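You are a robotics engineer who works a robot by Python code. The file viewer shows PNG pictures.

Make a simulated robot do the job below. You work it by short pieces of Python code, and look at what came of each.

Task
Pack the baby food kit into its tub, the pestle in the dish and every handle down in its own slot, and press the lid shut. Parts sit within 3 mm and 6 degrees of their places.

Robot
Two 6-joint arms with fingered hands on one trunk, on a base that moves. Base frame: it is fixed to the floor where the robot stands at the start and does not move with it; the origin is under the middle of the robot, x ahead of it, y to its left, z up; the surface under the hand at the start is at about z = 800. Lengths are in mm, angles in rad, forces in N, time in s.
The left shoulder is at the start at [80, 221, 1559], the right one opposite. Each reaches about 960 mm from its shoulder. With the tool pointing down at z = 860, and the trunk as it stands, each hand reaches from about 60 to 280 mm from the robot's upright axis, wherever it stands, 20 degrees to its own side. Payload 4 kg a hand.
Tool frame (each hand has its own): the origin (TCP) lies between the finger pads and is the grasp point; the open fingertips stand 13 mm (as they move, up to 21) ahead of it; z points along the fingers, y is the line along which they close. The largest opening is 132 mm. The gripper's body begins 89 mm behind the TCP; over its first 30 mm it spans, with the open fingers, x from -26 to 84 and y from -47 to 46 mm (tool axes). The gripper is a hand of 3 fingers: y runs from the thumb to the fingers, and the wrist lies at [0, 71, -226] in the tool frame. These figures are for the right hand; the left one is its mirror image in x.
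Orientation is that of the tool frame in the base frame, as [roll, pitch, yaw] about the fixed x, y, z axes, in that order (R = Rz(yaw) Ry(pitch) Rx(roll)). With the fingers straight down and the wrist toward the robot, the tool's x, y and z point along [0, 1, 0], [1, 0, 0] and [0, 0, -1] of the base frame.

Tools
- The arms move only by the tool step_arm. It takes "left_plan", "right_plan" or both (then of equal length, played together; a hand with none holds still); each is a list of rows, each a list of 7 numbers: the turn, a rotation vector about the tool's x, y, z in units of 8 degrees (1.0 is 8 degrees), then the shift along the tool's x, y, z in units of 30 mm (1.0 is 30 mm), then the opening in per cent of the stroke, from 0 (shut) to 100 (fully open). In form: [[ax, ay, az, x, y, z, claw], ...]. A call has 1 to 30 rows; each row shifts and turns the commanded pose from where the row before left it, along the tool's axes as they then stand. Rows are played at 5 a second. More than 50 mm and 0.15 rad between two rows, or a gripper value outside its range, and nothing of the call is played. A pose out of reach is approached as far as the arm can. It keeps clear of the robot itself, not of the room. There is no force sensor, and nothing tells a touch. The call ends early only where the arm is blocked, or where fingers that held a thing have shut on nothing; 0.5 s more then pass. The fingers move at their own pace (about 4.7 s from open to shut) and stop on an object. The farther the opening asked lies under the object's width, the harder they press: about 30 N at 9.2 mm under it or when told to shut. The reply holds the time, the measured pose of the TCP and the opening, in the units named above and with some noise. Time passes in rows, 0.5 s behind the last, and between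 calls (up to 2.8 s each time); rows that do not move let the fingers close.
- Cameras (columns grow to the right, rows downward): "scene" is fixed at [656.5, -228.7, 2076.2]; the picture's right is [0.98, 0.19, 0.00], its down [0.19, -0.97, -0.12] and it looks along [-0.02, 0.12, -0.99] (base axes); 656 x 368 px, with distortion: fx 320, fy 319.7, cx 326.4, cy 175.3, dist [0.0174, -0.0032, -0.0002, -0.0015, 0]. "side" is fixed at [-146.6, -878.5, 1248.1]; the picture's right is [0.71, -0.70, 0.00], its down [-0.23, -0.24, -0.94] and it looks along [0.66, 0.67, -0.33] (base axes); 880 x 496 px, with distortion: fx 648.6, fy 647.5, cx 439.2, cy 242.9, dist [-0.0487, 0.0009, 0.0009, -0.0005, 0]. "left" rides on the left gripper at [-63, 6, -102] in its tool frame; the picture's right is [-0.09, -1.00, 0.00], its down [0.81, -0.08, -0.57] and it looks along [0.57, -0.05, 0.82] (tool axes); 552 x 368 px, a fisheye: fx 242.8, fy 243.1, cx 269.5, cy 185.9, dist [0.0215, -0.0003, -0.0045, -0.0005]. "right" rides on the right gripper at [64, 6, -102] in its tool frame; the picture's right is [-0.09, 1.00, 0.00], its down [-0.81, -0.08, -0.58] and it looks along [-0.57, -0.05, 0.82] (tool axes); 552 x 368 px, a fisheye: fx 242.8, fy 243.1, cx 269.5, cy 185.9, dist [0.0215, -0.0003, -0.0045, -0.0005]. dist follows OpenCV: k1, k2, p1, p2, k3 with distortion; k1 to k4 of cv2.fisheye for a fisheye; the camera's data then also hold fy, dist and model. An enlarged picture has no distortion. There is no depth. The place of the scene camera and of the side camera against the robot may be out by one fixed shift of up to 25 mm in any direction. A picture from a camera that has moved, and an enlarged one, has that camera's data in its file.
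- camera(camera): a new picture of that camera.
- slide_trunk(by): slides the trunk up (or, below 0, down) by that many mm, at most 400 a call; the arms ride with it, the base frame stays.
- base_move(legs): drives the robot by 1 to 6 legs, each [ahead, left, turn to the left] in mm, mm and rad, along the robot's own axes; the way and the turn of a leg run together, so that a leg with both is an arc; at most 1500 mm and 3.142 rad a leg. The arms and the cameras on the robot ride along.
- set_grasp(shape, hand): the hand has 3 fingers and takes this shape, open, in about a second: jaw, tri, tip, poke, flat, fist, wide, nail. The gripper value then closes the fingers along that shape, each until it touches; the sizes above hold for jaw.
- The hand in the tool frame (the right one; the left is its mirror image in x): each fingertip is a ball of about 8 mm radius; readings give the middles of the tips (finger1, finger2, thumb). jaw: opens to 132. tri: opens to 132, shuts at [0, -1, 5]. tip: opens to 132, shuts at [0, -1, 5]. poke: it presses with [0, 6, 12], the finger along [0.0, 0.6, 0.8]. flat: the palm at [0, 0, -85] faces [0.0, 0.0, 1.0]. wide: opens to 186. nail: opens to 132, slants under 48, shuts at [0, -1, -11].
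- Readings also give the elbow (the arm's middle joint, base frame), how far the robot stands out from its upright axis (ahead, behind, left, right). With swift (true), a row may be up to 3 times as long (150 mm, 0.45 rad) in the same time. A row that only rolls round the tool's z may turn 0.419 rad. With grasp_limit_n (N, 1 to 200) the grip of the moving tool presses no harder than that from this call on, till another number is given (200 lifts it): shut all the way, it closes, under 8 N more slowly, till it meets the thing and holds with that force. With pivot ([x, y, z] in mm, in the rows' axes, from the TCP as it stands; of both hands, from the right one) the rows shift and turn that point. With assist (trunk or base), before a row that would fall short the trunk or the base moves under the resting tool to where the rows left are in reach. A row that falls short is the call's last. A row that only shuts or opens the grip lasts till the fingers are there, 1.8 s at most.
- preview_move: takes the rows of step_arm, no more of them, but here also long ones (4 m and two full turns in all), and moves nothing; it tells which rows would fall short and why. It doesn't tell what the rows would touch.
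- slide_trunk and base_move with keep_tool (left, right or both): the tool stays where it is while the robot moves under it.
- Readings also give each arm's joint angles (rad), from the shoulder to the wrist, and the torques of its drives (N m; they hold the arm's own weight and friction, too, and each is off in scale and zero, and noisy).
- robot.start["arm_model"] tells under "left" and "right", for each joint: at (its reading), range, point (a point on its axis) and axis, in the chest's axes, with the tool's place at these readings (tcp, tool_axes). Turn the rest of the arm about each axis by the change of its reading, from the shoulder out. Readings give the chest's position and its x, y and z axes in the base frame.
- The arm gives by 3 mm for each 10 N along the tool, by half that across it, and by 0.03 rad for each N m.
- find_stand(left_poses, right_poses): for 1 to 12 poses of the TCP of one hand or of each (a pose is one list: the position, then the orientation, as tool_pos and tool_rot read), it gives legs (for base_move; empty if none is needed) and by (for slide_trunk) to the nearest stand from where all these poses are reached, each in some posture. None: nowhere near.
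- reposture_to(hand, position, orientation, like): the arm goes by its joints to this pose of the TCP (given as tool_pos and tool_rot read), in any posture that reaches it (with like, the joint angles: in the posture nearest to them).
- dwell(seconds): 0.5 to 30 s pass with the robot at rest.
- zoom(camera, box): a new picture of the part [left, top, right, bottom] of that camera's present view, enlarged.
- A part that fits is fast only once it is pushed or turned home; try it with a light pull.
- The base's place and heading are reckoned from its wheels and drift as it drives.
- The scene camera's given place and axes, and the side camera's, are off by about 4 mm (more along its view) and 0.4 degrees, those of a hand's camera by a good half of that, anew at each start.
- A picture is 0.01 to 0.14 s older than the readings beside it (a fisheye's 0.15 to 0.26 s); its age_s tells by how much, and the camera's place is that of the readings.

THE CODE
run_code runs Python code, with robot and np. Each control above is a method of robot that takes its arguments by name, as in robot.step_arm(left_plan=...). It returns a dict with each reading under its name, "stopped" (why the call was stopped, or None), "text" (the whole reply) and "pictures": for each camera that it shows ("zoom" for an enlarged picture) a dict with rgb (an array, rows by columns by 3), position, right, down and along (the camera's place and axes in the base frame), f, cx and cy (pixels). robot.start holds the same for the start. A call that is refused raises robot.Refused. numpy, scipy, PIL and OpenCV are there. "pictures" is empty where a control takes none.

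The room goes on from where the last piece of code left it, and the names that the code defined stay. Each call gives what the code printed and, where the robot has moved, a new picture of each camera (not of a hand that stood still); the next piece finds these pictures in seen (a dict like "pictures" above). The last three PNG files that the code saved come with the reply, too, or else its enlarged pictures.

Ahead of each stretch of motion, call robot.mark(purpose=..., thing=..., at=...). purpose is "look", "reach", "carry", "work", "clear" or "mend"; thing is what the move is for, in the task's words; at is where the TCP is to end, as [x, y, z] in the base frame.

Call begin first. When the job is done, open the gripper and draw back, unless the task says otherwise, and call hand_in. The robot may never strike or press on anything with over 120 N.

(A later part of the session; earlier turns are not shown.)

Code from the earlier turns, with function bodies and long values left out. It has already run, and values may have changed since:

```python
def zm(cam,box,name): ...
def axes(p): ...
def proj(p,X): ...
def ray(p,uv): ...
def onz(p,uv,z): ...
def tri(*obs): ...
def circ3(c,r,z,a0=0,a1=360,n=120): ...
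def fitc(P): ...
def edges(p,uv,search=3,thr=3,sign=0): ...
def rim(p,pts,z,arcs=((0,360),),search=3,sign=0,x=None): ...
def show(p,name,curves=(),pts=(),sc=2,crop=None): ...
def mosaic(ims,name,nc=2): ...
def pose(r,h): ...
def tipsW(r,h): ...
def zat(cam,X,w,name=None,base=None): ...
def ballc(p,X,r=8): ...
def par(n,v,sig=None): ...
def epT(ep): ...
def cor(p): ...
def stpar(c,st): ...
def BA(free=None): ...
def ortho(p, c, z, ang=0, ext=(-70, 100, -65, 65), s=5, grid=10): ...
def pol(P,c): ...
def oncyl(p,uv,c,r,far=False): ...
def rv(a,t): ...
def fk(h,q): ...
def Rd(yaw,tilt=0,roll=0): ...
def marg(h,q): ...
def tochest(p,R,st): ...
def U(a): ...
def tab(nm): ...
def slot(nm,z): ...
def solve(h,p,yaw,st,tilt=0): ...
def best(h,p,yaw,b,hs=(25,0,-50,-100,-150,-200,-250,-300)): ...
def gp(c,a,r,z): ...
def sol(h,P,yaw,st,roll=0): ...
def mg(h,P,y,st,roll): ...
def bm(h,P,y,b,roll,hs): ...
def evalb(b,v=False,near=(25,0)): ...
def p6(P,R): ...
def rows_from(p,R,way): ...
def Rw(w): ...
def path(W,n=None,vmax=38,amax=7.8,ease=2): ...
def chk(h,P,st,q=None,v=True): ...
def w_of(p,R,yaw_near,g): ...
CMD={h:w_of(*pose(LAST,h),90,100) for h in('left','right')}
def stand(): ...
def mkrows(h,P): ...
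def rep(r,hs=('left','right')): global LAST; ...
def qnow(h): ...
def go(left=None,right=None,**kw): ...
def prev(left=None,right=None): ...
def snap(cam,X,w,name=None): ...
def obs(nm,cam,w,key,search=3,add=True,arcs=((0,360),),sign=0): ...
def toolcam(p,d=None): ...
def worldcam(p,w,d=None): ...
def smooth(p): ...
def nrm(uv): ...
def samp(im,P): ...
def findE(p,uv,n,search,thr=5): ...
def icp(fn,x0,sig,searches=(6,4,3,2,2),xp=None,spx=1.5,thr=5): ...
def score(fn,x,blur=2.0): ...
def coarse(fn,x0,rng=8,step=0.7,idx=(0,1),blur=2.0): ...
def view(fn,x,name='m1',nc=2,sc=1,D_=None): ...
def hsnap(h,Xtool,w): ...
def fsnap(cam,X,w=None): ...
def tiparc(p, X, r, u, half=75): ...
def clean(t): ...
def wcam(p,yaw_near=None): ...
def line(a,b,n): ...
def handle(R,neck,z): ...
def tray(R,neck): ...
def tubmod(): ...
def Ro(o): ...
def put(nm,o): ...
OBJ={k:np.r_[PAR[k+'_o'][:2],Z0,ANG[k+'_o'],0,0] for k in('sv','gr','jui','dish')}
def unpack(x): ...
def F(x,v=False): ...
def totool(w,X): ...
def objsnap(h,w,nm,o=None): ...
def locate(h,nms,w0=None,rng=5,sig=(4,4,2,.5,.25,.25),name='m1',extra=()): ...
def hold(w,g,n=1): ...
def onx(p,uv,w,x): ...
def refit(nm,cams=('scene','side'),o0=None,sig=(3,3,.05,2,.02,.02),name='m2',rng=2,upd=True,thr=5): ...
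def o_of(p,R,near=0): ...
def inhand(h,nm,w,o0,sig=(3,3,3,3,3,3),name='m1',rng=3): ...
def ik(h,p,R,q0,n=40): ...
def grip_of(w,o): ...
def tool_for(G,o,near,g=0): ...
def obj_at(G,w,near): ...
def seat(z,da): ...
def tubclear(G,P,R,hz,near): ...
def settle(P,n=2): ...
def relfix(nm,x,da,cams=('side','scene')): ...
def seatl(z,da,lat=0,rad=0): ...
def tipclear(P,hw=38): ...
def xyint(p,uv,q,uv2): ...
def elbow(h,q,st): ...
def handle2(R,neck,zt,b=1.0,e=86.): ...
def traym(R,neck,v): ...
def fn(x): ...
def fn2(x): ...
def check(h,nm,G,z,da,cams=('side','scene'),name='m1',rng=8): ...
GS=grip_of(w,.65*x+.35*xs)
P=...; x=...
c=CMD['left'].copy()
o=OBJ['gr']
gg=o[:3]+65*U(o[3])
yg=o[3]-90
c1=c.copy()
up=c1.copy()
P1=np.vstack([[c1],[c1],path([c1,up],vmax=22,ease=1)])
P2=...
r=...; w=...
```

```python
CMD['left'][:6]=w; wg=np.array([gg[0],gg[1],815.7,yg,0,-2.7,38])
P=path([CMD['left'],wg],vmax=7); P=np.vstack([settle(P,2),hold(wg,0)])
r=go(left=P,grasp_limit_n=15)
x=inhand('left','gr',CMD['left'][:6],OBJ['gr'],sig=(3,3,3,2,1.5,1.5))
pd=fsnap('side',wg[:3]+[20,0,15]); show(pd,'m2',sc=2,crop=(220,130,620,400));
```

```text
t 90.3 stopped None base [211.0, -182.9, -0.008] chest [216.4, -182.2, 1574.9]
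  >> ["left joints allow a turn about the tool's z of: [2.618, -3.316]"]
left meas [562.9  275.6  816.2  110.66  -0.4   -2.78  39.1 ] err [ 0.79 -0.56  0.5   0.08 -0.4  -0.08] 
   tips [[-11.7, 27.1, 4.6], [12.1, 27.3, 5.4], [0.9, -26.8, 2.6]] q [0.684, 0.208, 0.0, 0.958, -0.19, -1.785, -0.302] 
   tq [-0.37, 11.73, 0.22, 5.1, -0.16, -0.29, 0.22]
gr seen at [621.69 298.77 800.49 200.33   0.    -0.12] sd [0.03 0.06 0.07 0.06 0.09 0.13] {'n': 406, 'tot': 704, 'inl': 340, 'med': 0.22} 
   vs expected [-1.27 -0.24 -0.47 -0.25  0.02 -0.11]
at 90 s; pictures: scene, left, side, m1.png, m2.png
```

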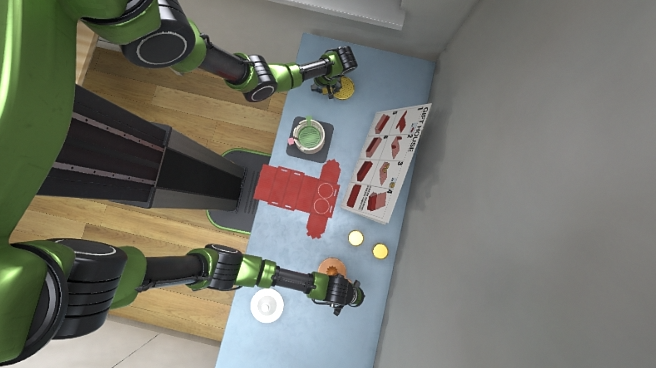

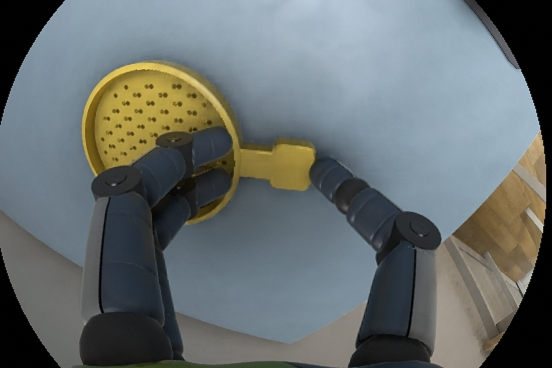

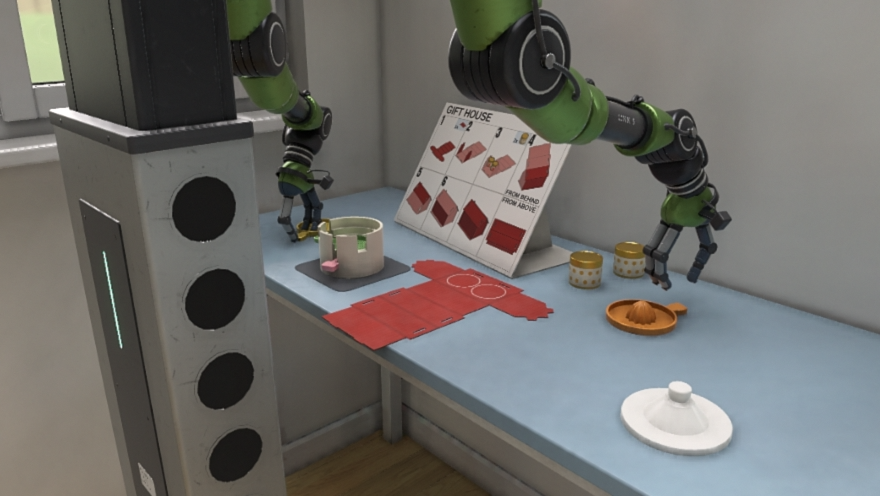

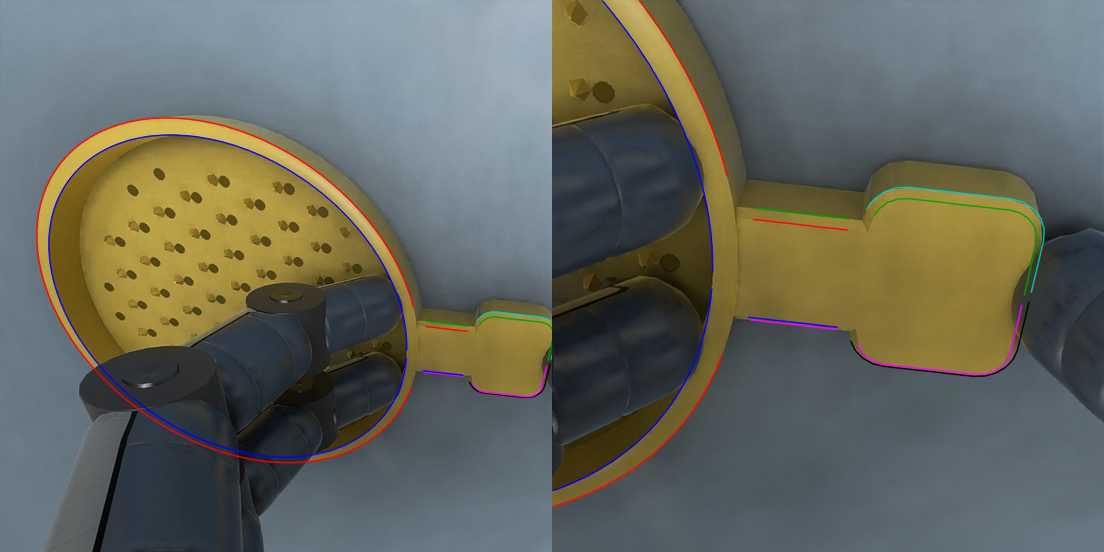

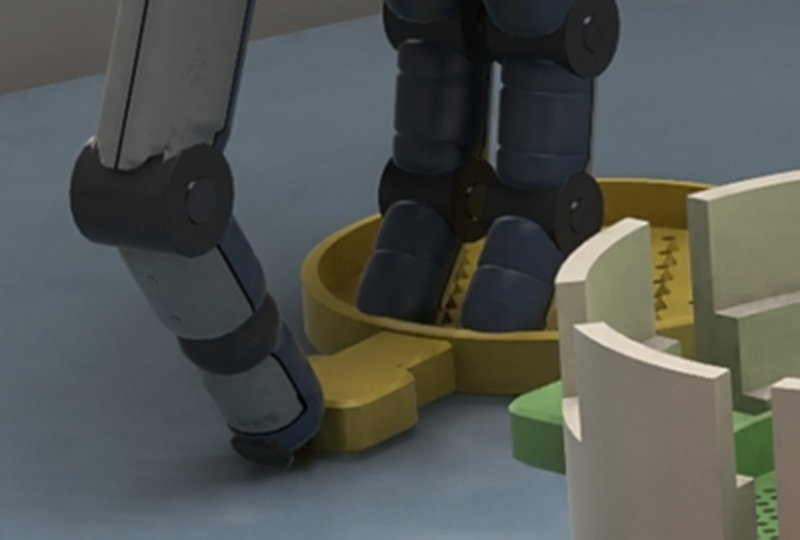

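```python
GG=grip_of(CMD['left'][:6],x); c=CMD['left'].copy()
wp=tool_for(GG,seat(854.3,150),163)
robot.mark(purpose='carry',thing='grater',at=[float(v) for v in wp[:3]])
P=path([c,c+[0,-3,16,2,0,0,0]],vmax=10); r=go(left=P)
x=inhand('left','gr',CMD['left'][:6],obj_at(GG,CMD['left'],200),sig=(3,3,3,2,1.5,1.5),rng=1.5); GG=grip_of(CMD['left'][:6],x)
wh=tool_for(GG,seat(893,150),163); print(wh)
W=[CMD['left'],[556,262,858,135,0,-7,0],[540,200,924,163,0,-11,0],[524,80,926,164,0,-7,0],wh]
P=path(W,vmax=28,amax=8,ease=2); prev(left=P); print(tubclear(GG,P,49,0,0))
```

```text
t 91.6 stopped None base [211.0, -182.9, -0.008] chest [216.4, -182.2, 1574.9]
  >> ["left joints allow a turn about the tool's z of: [2.618, -3.316]"]
left meas [562.2  272.3  829.6  112.6   -0.34  -2.55  38.6 ] err [ 0.09 -0.86 -2.1   0.02 -0.34  0.15] 
   tips [[-11.7, 27.1, 4.6], [12.1, 27.3, 5.4], [0.9, -26.8, 2.6]] q [0.684, 0.176, 0.0, 1.051, -0.175, -1.855, -0.283] 
   tq [-0.67, 12.02, -0.26, 5.82, -0.21, -0.34, 0.18]
gr seen at [621.3  298.12 815.77 202.4   -0.93  -0.44] sd [0.03 0.06 0.06 0.06 0.09 0.13] {'n': 383, 'tot': 704, 'inl': 331, 'med': 0.14} 
   vs expected [ 0.43  0.28 -0.72  0.07 -0.93 -0.33]
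[514.23  -1.77 907.89 162.95  -0.45  -3.63   0.  ]
left rows 17 worst (np.float64(0.03), 6, 6) end [0.33 6.  ] min j4 1.06 max step [0.08 0.06 0.12 0.07 0.06 0.17]
every row is in reach
left fingertips at the last pose, as now bent (base frame): [[533.0, 20.0, 906.0], [511.0, 27.0, 906.0], [506.0, -28.0, 905.0]]
[[133. 131. 125. 116. 105.  90.  73.  51.  25.  17.  18.  19.  19.  17.  15.  10.   7.]
 [ 14.  18.  26.  36.  49.  66.  84.  98. 100. 101. 102. 103. 104. 101.  95.  90.  88.]]
at 92 s; pictures: scene, left, side, m1.png
```

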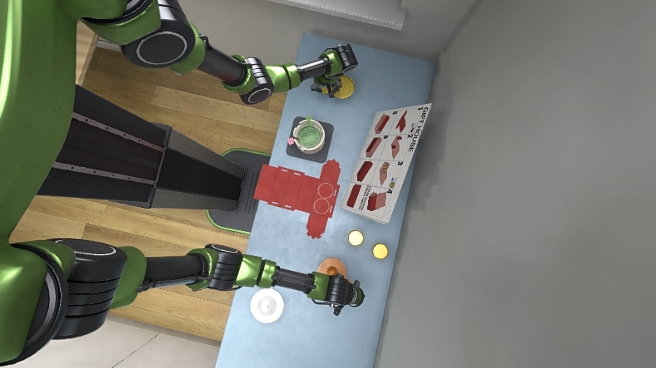

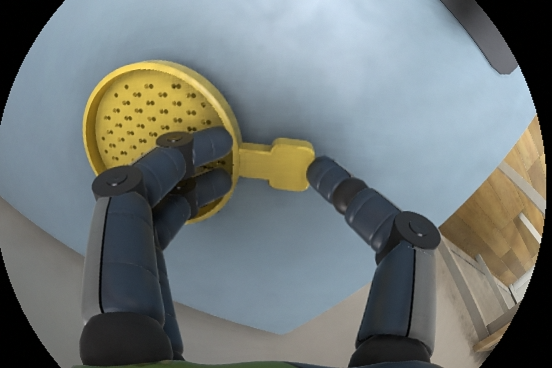

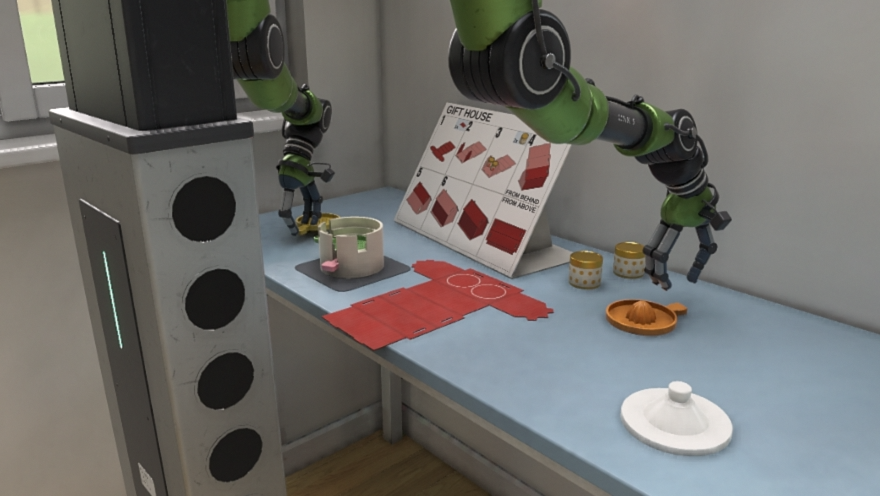

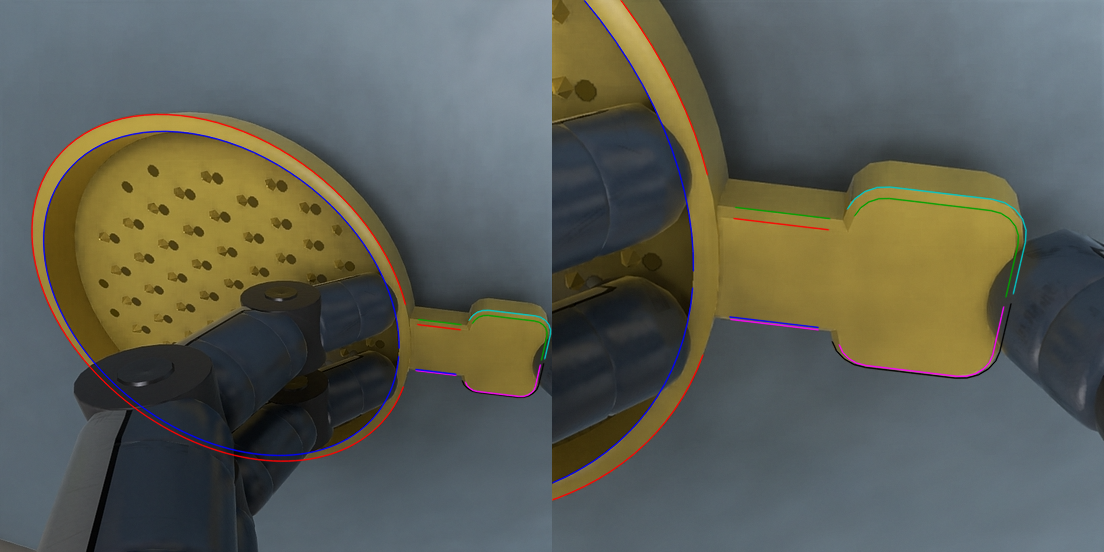

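```python
wh=tool_for(GG,seat(894,150),163)
W=[CMD['left'],[556,260,856,142,0,-7,0],[538,195,924,169,0,-11,0],[524,80,926,167,0,-7,0],wh]
P=settle(path(W,vmax=28,amax=8,ease=2),4); chk('left',P,stand(),qnow('left')); print(tubclear(GG,P,49,0,0)[0])
t=robot.preview_move(left_plan=mkrows('left',P))['text']; print(t)
if t.startswith('every row'):
    r=go(left=P)
    w,x,xs=check('left','gr',GG,894,150)
```

```text
left rows 21 worst (np.float64(0.07), 6, 7) end [0.32 6.  ] min j4 1.05 max step [0.09 0.07 0.13 0.08 0.05 0.17]
[133. 131. 125. 117. 108.  95.  78.  58.  33.  16.  17.  18.  19.  17.  16.  11.   8.   8.   8.   8.   8.]
every row is in reach
left fingertips at the last pose, as now bent (base frame): [[534.0, 20.0, 907.0], [511.0, 27.0, 907.0], [506.0, -28.0, 906.0]]
t 95.8 stopped None base [211.0, -182.9, -0.008] chest [216.1, -184.6, 1574.4]
  >> ["left joints allow a turn about the tool's z of: [0.524, -1.571]"]
left meas [514.    -3.   909.8  163.06  -0.86  -3.59  38.6 ] err [-0.23 -1.23  0.91  0.11 -0.41  0.04] 
   tips [[-11.7, 27.1, 4.6], [12.1, 27.3, 5.4], [0.9, -26.8, 2.6]] q [0.073, -0.382, 0.0, 1.85, 0.597, -1.688, 1.204] 
   tq [-0.43, 2.11, -0.5, 5.91, 0.28, -0.07, 0.2]
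left true [514.71  -1.64 910.89 163.41  -0.64  -3.65] sd [0.24 0.09 0.23 0.16 0.15 0.13] {'n': 151, 'tot': 283, 'inl': 138, 'med': 0.13} 
   true-cmd [ 0.48  0.13  2.    0.46 -0.19 -0.03] true-reported [ 1.9  -0.08  1.91  0.23  0.05 -0.04]
gr seen at [533.02  60.22 895.89 253.17  -0.08   0.14] sd [0.04 0.05 0.07 0.06 0.09 0.13] {'n': 375, 'tot': 704, 'inl': 320, 'med': 0.19} 
   vs expected [ 0.    0.03 -0.13 -0.01 -0.11 -0.05]
gr now [531.85  59.97 895.46 253.41  -0.1    0.27] change [-1.17 -0.25 -0.44  0.23 -0.02  0.13] {'n': 339, 'tot': 704, 'inl': 254, 'med': 0.35}
hand radial -0.29 lateral centre -0.04 at slot 0.40 dz 1.89 tilt [-0.08  0.14]
fixed radial 0.29 lateral centre -1.08 at slot -0.41 dz 1.46 tilt [-0.1   0.27]
at 96 s; pictures: scene, left, side, m2.png, m1.png, m3.png
```

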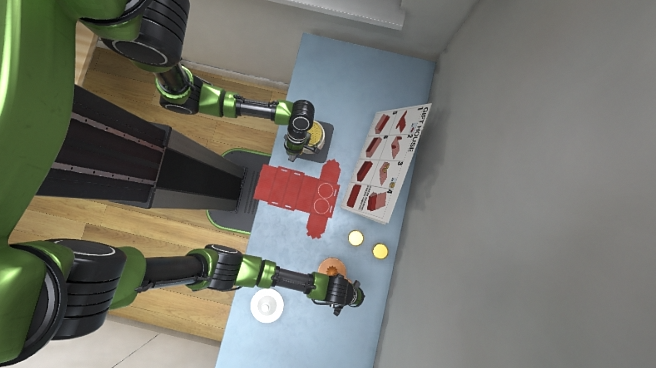

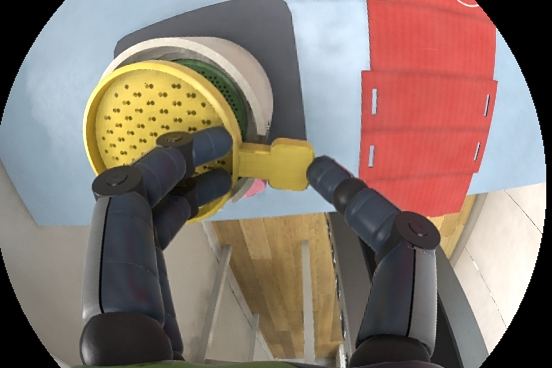

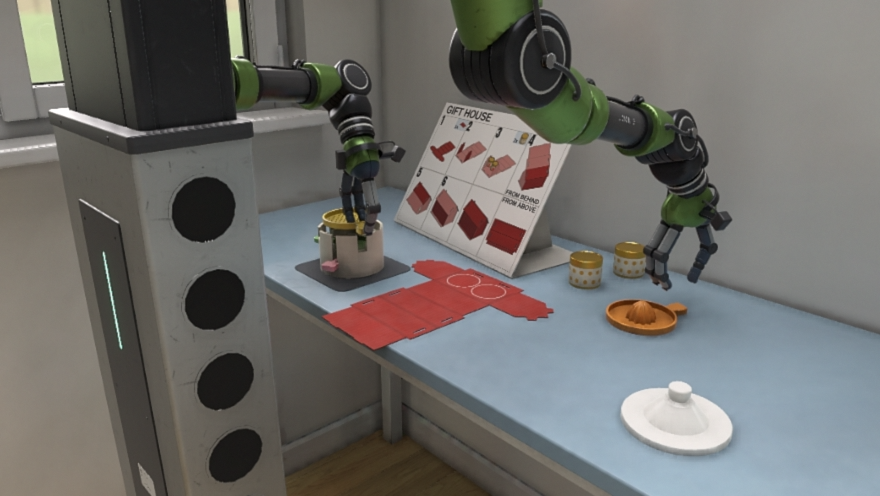

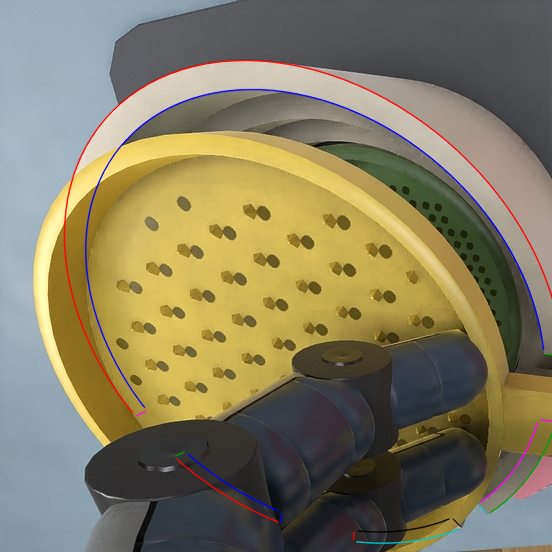

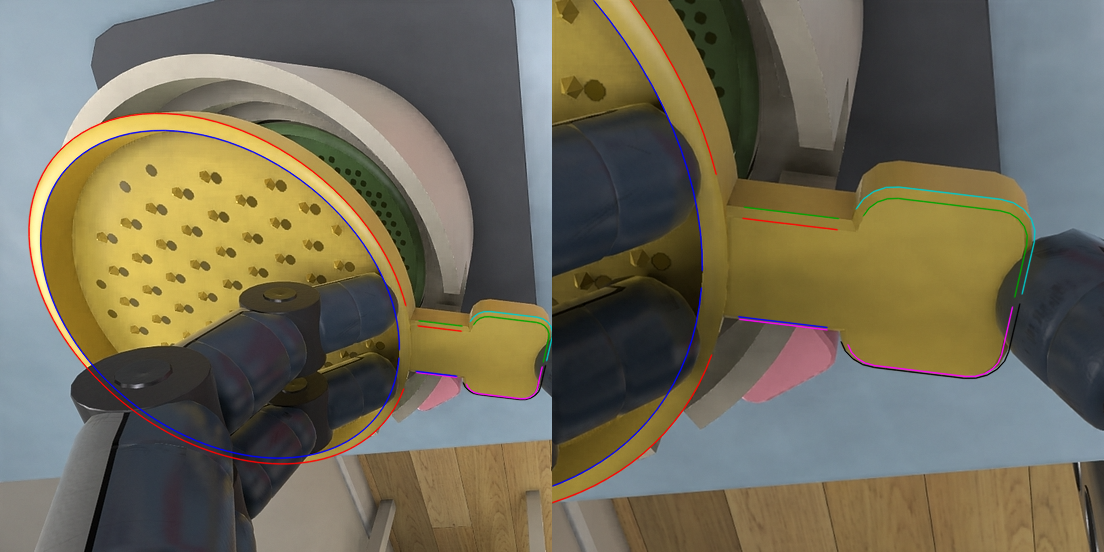

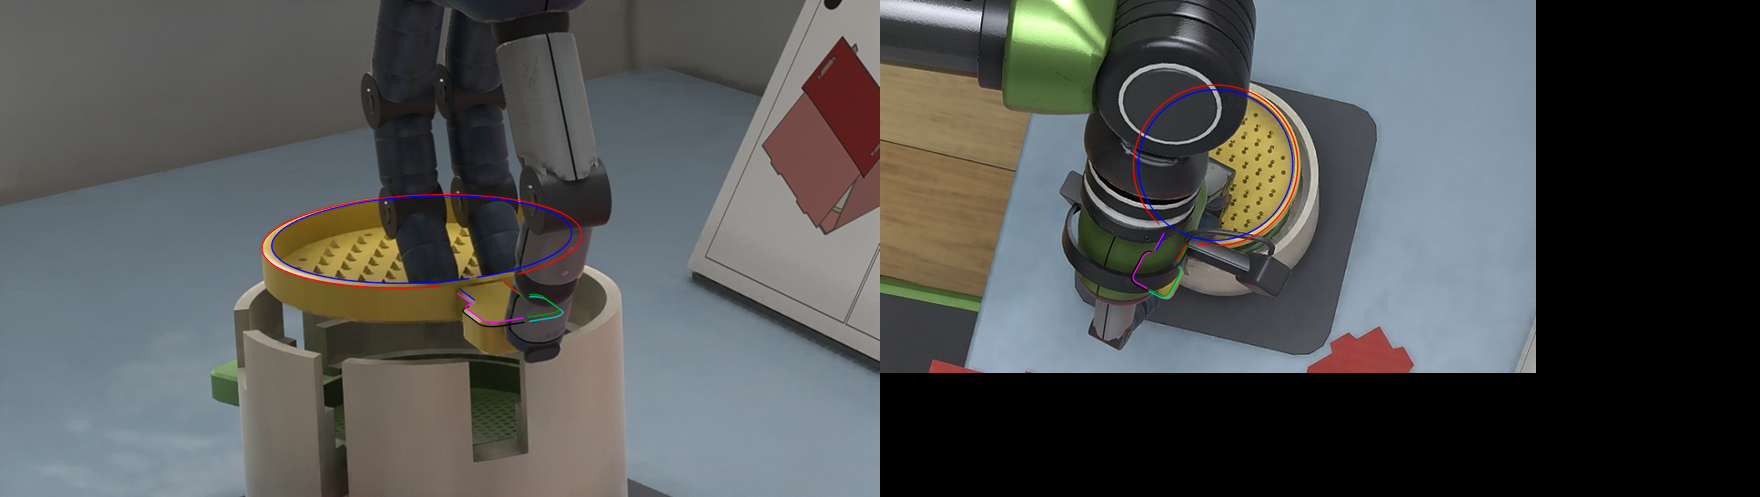

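```python
GG=grip_of(w,.5*x+.5*xs); CMD['left'][:6]=w
P=np.array([tool_for(GG,seat(z,150),163) for z in(893,889.5,886.5,884,882)]); P=settle(P,1)
r=go(left=P)
w,x,xs=check('left','gr',GG,882,150,rng=4)
```

```text
t 97.2 stopped None base [211.0, -182.9, -0.008] chest [216.1, -184.6, 1574.4]
  >> ["left joints allow a turn about the tool's z of: [0.698, -1.396]"]
left meas [513.6   -2.2  895.8  162.64  -0.57  -3.41  38.4 ] err [-1.09 -0.52 -1.31 -0.2  -0.14  0.33] 
   tips [[-11.7, 27.1, 4.6], [12.1, 25.8, 5.6], [0.9, -26.8, 2.6]] q [0.072, -0.37, 0.0, 1.801, 0.593, -1.663, 1.178] 
   tq [-0.21, 2.92, -0.45, 6.55, 0.32, 0.03, 0.13]
left true [514.9   -1.43 899.07 162.63  -0.68  -3.55] sd [0.21 0.07 0.18 0.16 0.14 0.1 ] {'n': 198, 'tot': 283, 'inl': 180, 'med': 0.14} 
   true-cmd [ 0.21  0.24  1.96 -0.21 -0.24  0.19] true-reported [ 1.01 -0.01  2.34  0.01 -0.04  0.02]
gr seen at [534.11  59.94 884.04 252.38  -0.1    0.66] sd [0.04 0.05 0.07 0.06 0.09 0.13] {'n': 381, 'tot': 704, 'inl': 328, 'med': 0.18} 
   vs expected [ 0.64 -0.09  0.29 -0.13  0.09  0.42]
gr now [534.34  59.85 883.16 252.59  -0.19   1.  ] change [ 0.23 -0.09 -0.88  0.21 -0.09  0.34] {'n': 278, 'tot': 704, 'inl': 215, 'med': 0.25}
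hand radial -0.35 lateral centre 1.08 at slot 0.72 dz 2.04 tilt [-0.1   0.66]
fixed radial -0.33 lateral centre 1.33 at slot 1.18 dz 1.16 tilt [-0.19  1.  ]
at 97 s; pictures: scene, left, side, m2.png, m1.png, m3.png
```

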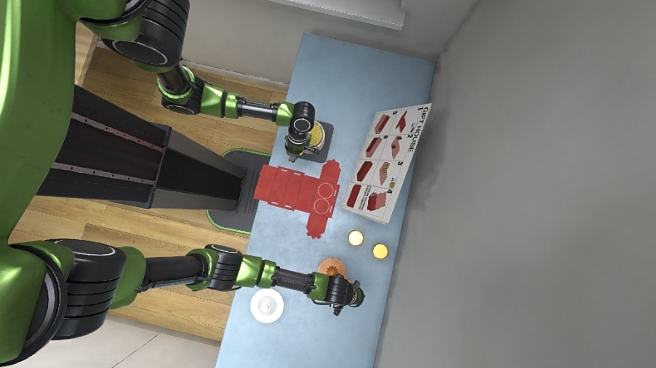

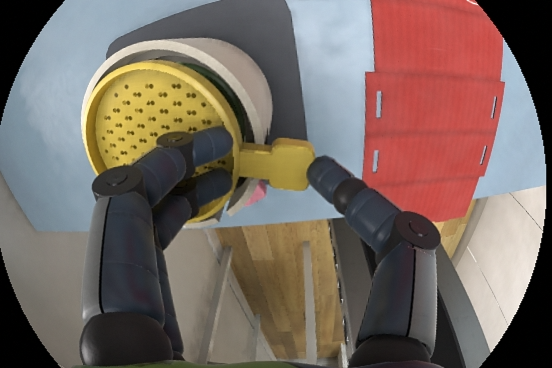

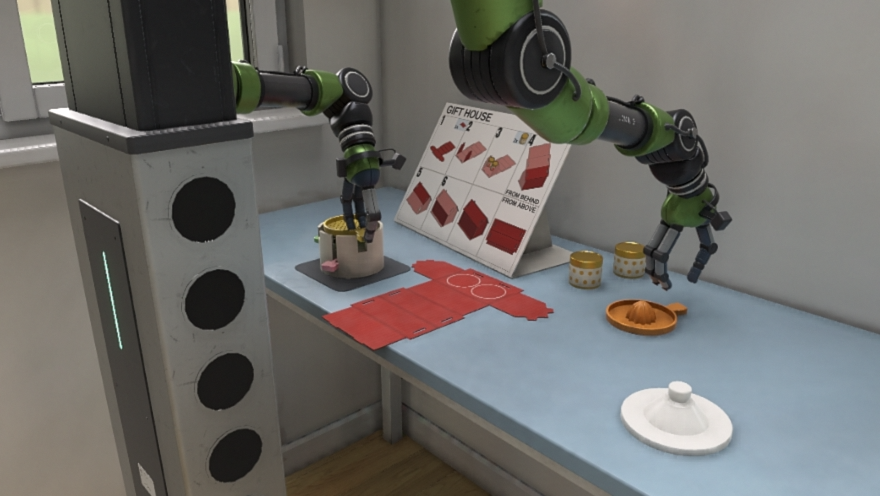

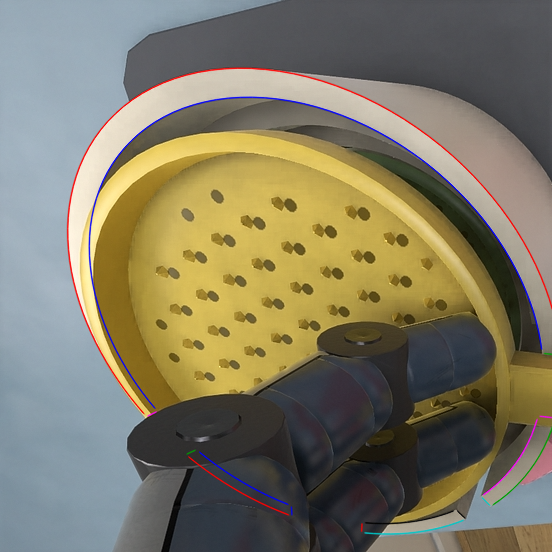

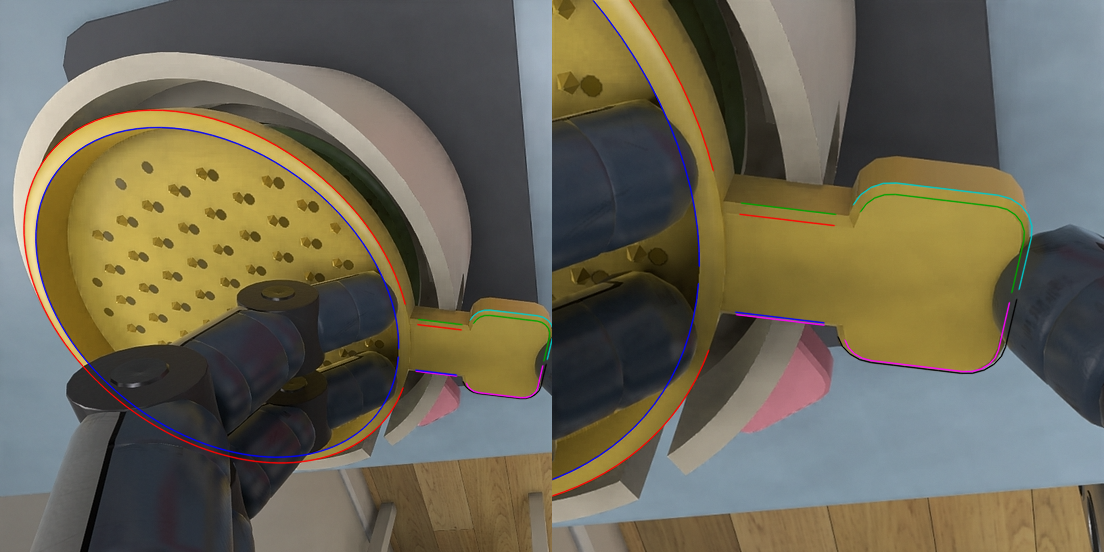

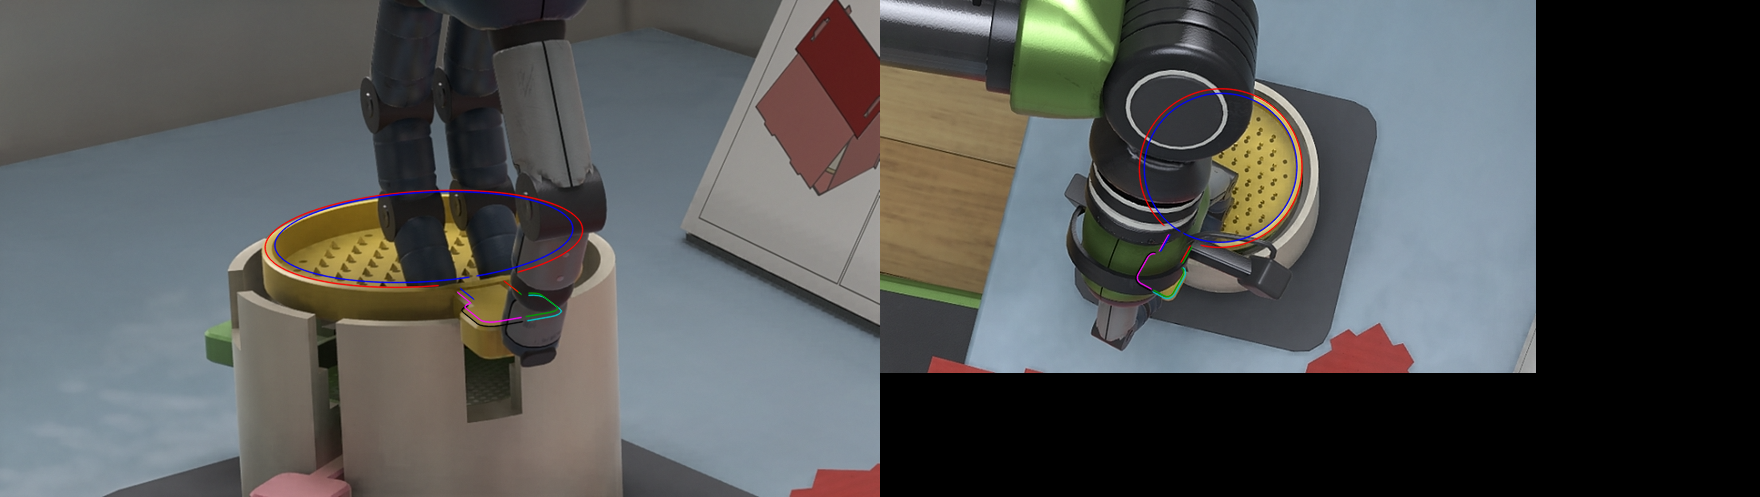

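```python
P=np.array([tool_for(GG,seatl(z,150,l),163) for z,l in((883.3,-.9),(883,-1.4),(881.5,-1.3),(879.5,-1.1))]); P=settle(P,2)
r=go(left=P)
w,x,xs=check('left','gr',GG,879.5,150,rng=4)
```

```text
t 98.4 stopped None base [211.0, -182.9, -0.008] chest [216.1, -184.6, 1574.4]
  >> ["left joints allow a turn about the tool's z of: [0.698, -1.396]"]
left meas [512.1   -2.6  894.5  162.66  -0.86  -3.59  38.4 ] err [-1.54 -1.25 -0.11 -0.19 -0.42  0.16] 
   tips [[-11.7, 27.1, 4.6], [12.1, 25.8, 5.6], [0.9, -26.8, 2.6]] q [0.072, -0.372, 0.0, 1.798, 0.593, -1.656, 1.175] 
   tq [-0.78, 1.83, 0.06, 6.1, 0.25, -0.14, 0.17]
left true [513.87  -1.76 895.4  162.8   -0.65  -3.58] sd [0.17 0.07 0.17 0.13 0.12 0.09] {'n': 221, 'tot': 283, 'inl': 215, 'med': 0.15} 
   true-cmd [ 0.23 -0.41  0.79 -0.04 -0.21  0.17] true-reported [ 0.75  0.16  0.42  0.14 -0.06  0.02]
gr seen at [532.89  59.67 880.38 252.56  -0.1    0.65] sd [0.04 0.05 0.06 0.05 0.09 0.13] {'n': 385, 'tot': 704, 'inl': 332, 'med': 0.17} 
   vs expected [ 0.64 -0.1   0.29 -0.13  0.07  0.43]
gr now [531.76  59.36 880.05 252.88  -0.09   0.78] change [-1.13 -0.31 -0.33  0.32  0.01  0.13] {'n': 330, 'tot': 704, 'inl': 247, 'med': 0.35}
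hand radial 0.27 lateral centre -0.00 at slot -0.19 dz 0.88 tilt [-0.1   0.65]
fixed radial 0.90 lateral centre -0.99 at slot -0.85 dz 0.55 tilt [-0.09  0.78]
at 98 s; pictures: scene, side, m2.png, m1.png, m3.png
```

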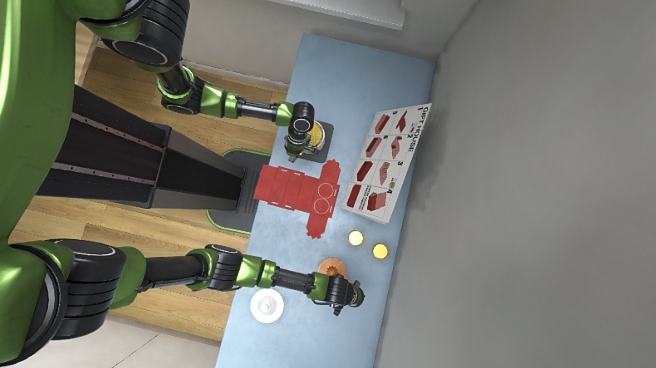

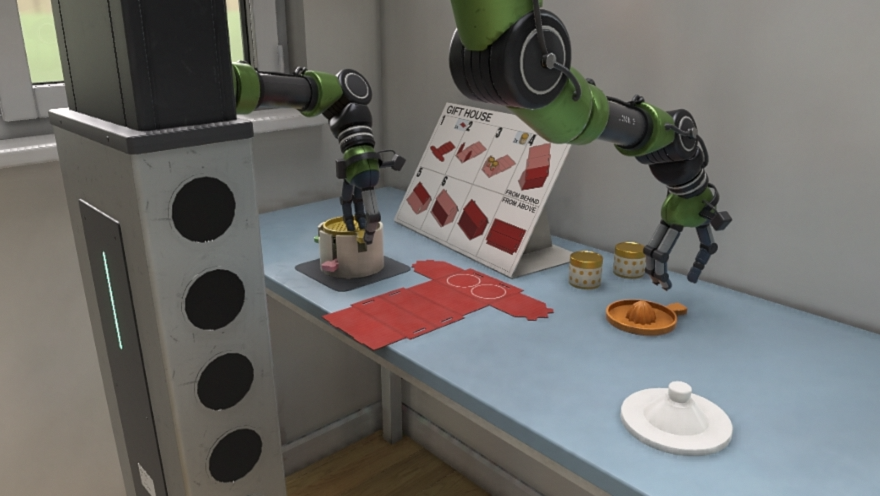

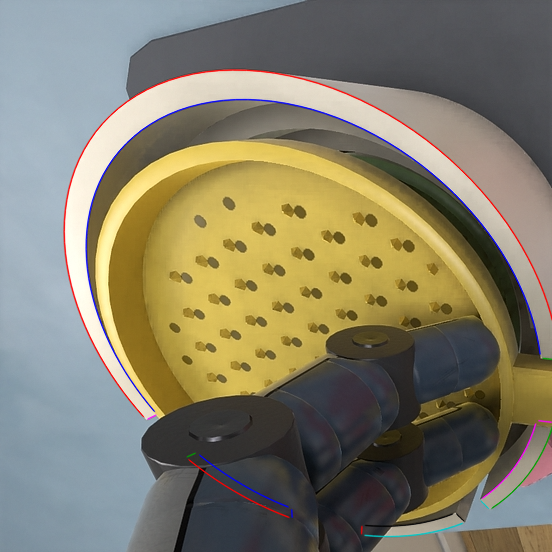

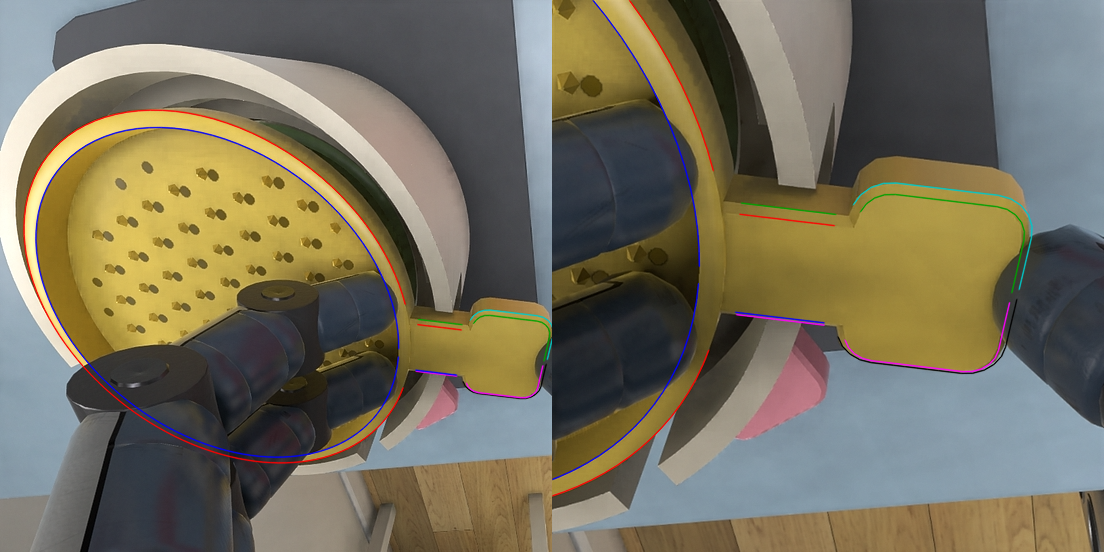

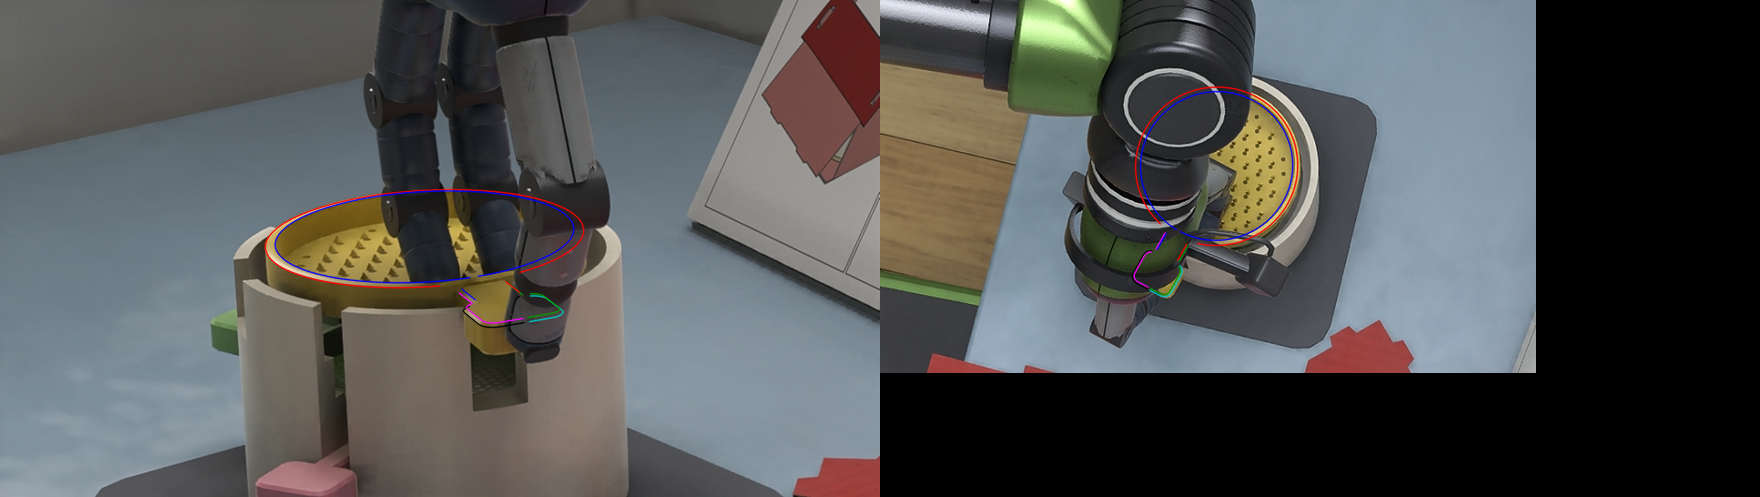

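```python
P=path([CMD['left'],tool_for(GG,seatl(863.5,150,-.9,-.2),163)],vmax=6)
r=go(left=settle(P,1))
w,x,xs=check('left','gr',GG,863.5,150,rng=4)
if x[2]<865.5 and np.abs(x[4:]).max()<1.2:
    P=settle(path([CMD['left'],tool_for(GG,seatl(854.2,150,-.9,-.2),163)],vmax=6),1)
    r=go(left=P)
    w,x,xs=check('left','gr',GG,854.2,150,rng=4)
```

```text
t 99.8 stopped None base [211.0, -182.9, -0.008] chest [216.2, -184.7, 1574.4]
  >> ["left joints allow a turn about the tool's z of: [0.873, -1.396]"]
left meas [513.1   -2.4  879.4  162.6   -0.86  -3.47  38.4 ] err [-0.79 -1.18  0.79 -0.24 -0.42  0.27] 
   tips [[-11.7, 27.1, 4.6], [12.1, 25.8, 5.6], [0.9, -26.8, 2.6]] q [0.073, -0.361, 0.0, 1.74, 0.592, -1.62, 1.148] 
   tq [0.4, 2.4, -0.62, 5.87, 0.19, 0.09, 0.22]
left true [513.74  -1.98 880.53 162.75  -0.61  -3.56] sd [0.14 0.07 0.15 0.11 0.1  0.08] {'n': 239, 'tot': 283, 'inl': 231, 'med': 0.14} 
   true-cmd [-0.15 -0.76  1.92 -0.09 -0.17  0.19] true-reported [ 0.98 -0.94  3.18  0.23  0.01 -0.05]
gr seen at [532.79  59.44 865.49 252.51  -0.1    0.62] sd [0.04 0.05 0.06 0.06 0.09 0.13] {'n': 379, 'tot': 704, 'inl': 324, 'med': 0.18} 
   vs expected [ 0.64 -0.1   0.29 -0.13  0.09  0.45]
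gr now [534.87  58.19 865.23 252.46  -0.52   0.15] change [ 2.08 -1.24 -0.26 -0.05 -0.42 -0.47] {'n': 256, 'tot': 704, 'inl': 150, 'med': 0.63}
hand radial 0.53 lateral centre -0.03 at slot -0.26 dz 1.99 tilt [-0.1   0.62]
fixed radial 1.09 lateral centre 2.33 at slot 2.04 dz 1.73 tilt [-0.52  0.15]
t 101.1 stopped None base [211.0, -182.9, -0.008] chest [216.1, -184.6, 1574.4]
  >> ["left joints allow a turn about the tool's z of: [1.047, -1.396]"]
left meas [513.9   -2.5  868.6  162.6   -0.8   -3.59  38.4 ] err [ 0.01 -1.28 -0.71 -0.25 -0.37  0.16] 
   tips [[-11.7, 27.1, 4.6], [12.1, 25.8, 5.6], [0.9, -26.8, 2.6]] q [0.073, -0.353, 0.0, 1.705, 0.592, -1.599, 1.134] 
   tq [0.64, 1.84, -0.7, 6.15, 0.25, -0.3, 0.18]
left true [514.37  -2.06 870.21 162.84  -0.66  -3.54] sd [0.14 0.08 0.14 0.12 0.09 0.07] {'n': 244, 'tot': 283, 'inl': 232, 'med': 0.13} 
   true-cmd [ 0.48 -0.84  0.9  -0.01 -0.22  0.2 ] true-reported [0.57 0.05 2.39 0.19 0.18 0.  ]
gr seen at [533.35  59.38 855.23 252.54   0.01   0.52] sd [0.04 0.05 0.07 0.07 0.1  0.14] {'n': 338, 'tot': 704, 'inl': 286, 'med': 0.22} 
   vs expected [ 0.63 -0.09  0.36 -0.18  0.21  0.3 ]
gr now [534.26  59.33 854.86 252.85   0.28   0.31] change [ 0.92 -0.05 -0.37  0.3   0.27 -0.2 ] {'n': 242, 'tot': 704, 'inl': 152, 'med': 0.61}
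hand radial 0.41 lateral centre 0.52 at slot 0.32 dz 1.03 tilt [0.01 0.52]
fixed radial 0.19 lateral centre 1.41 at slot 1.52 dz 0.66 tilt [0.28 0.31]
at 101 s; pictures: scene, left, side, m2.png, m1.png, m3.png
```

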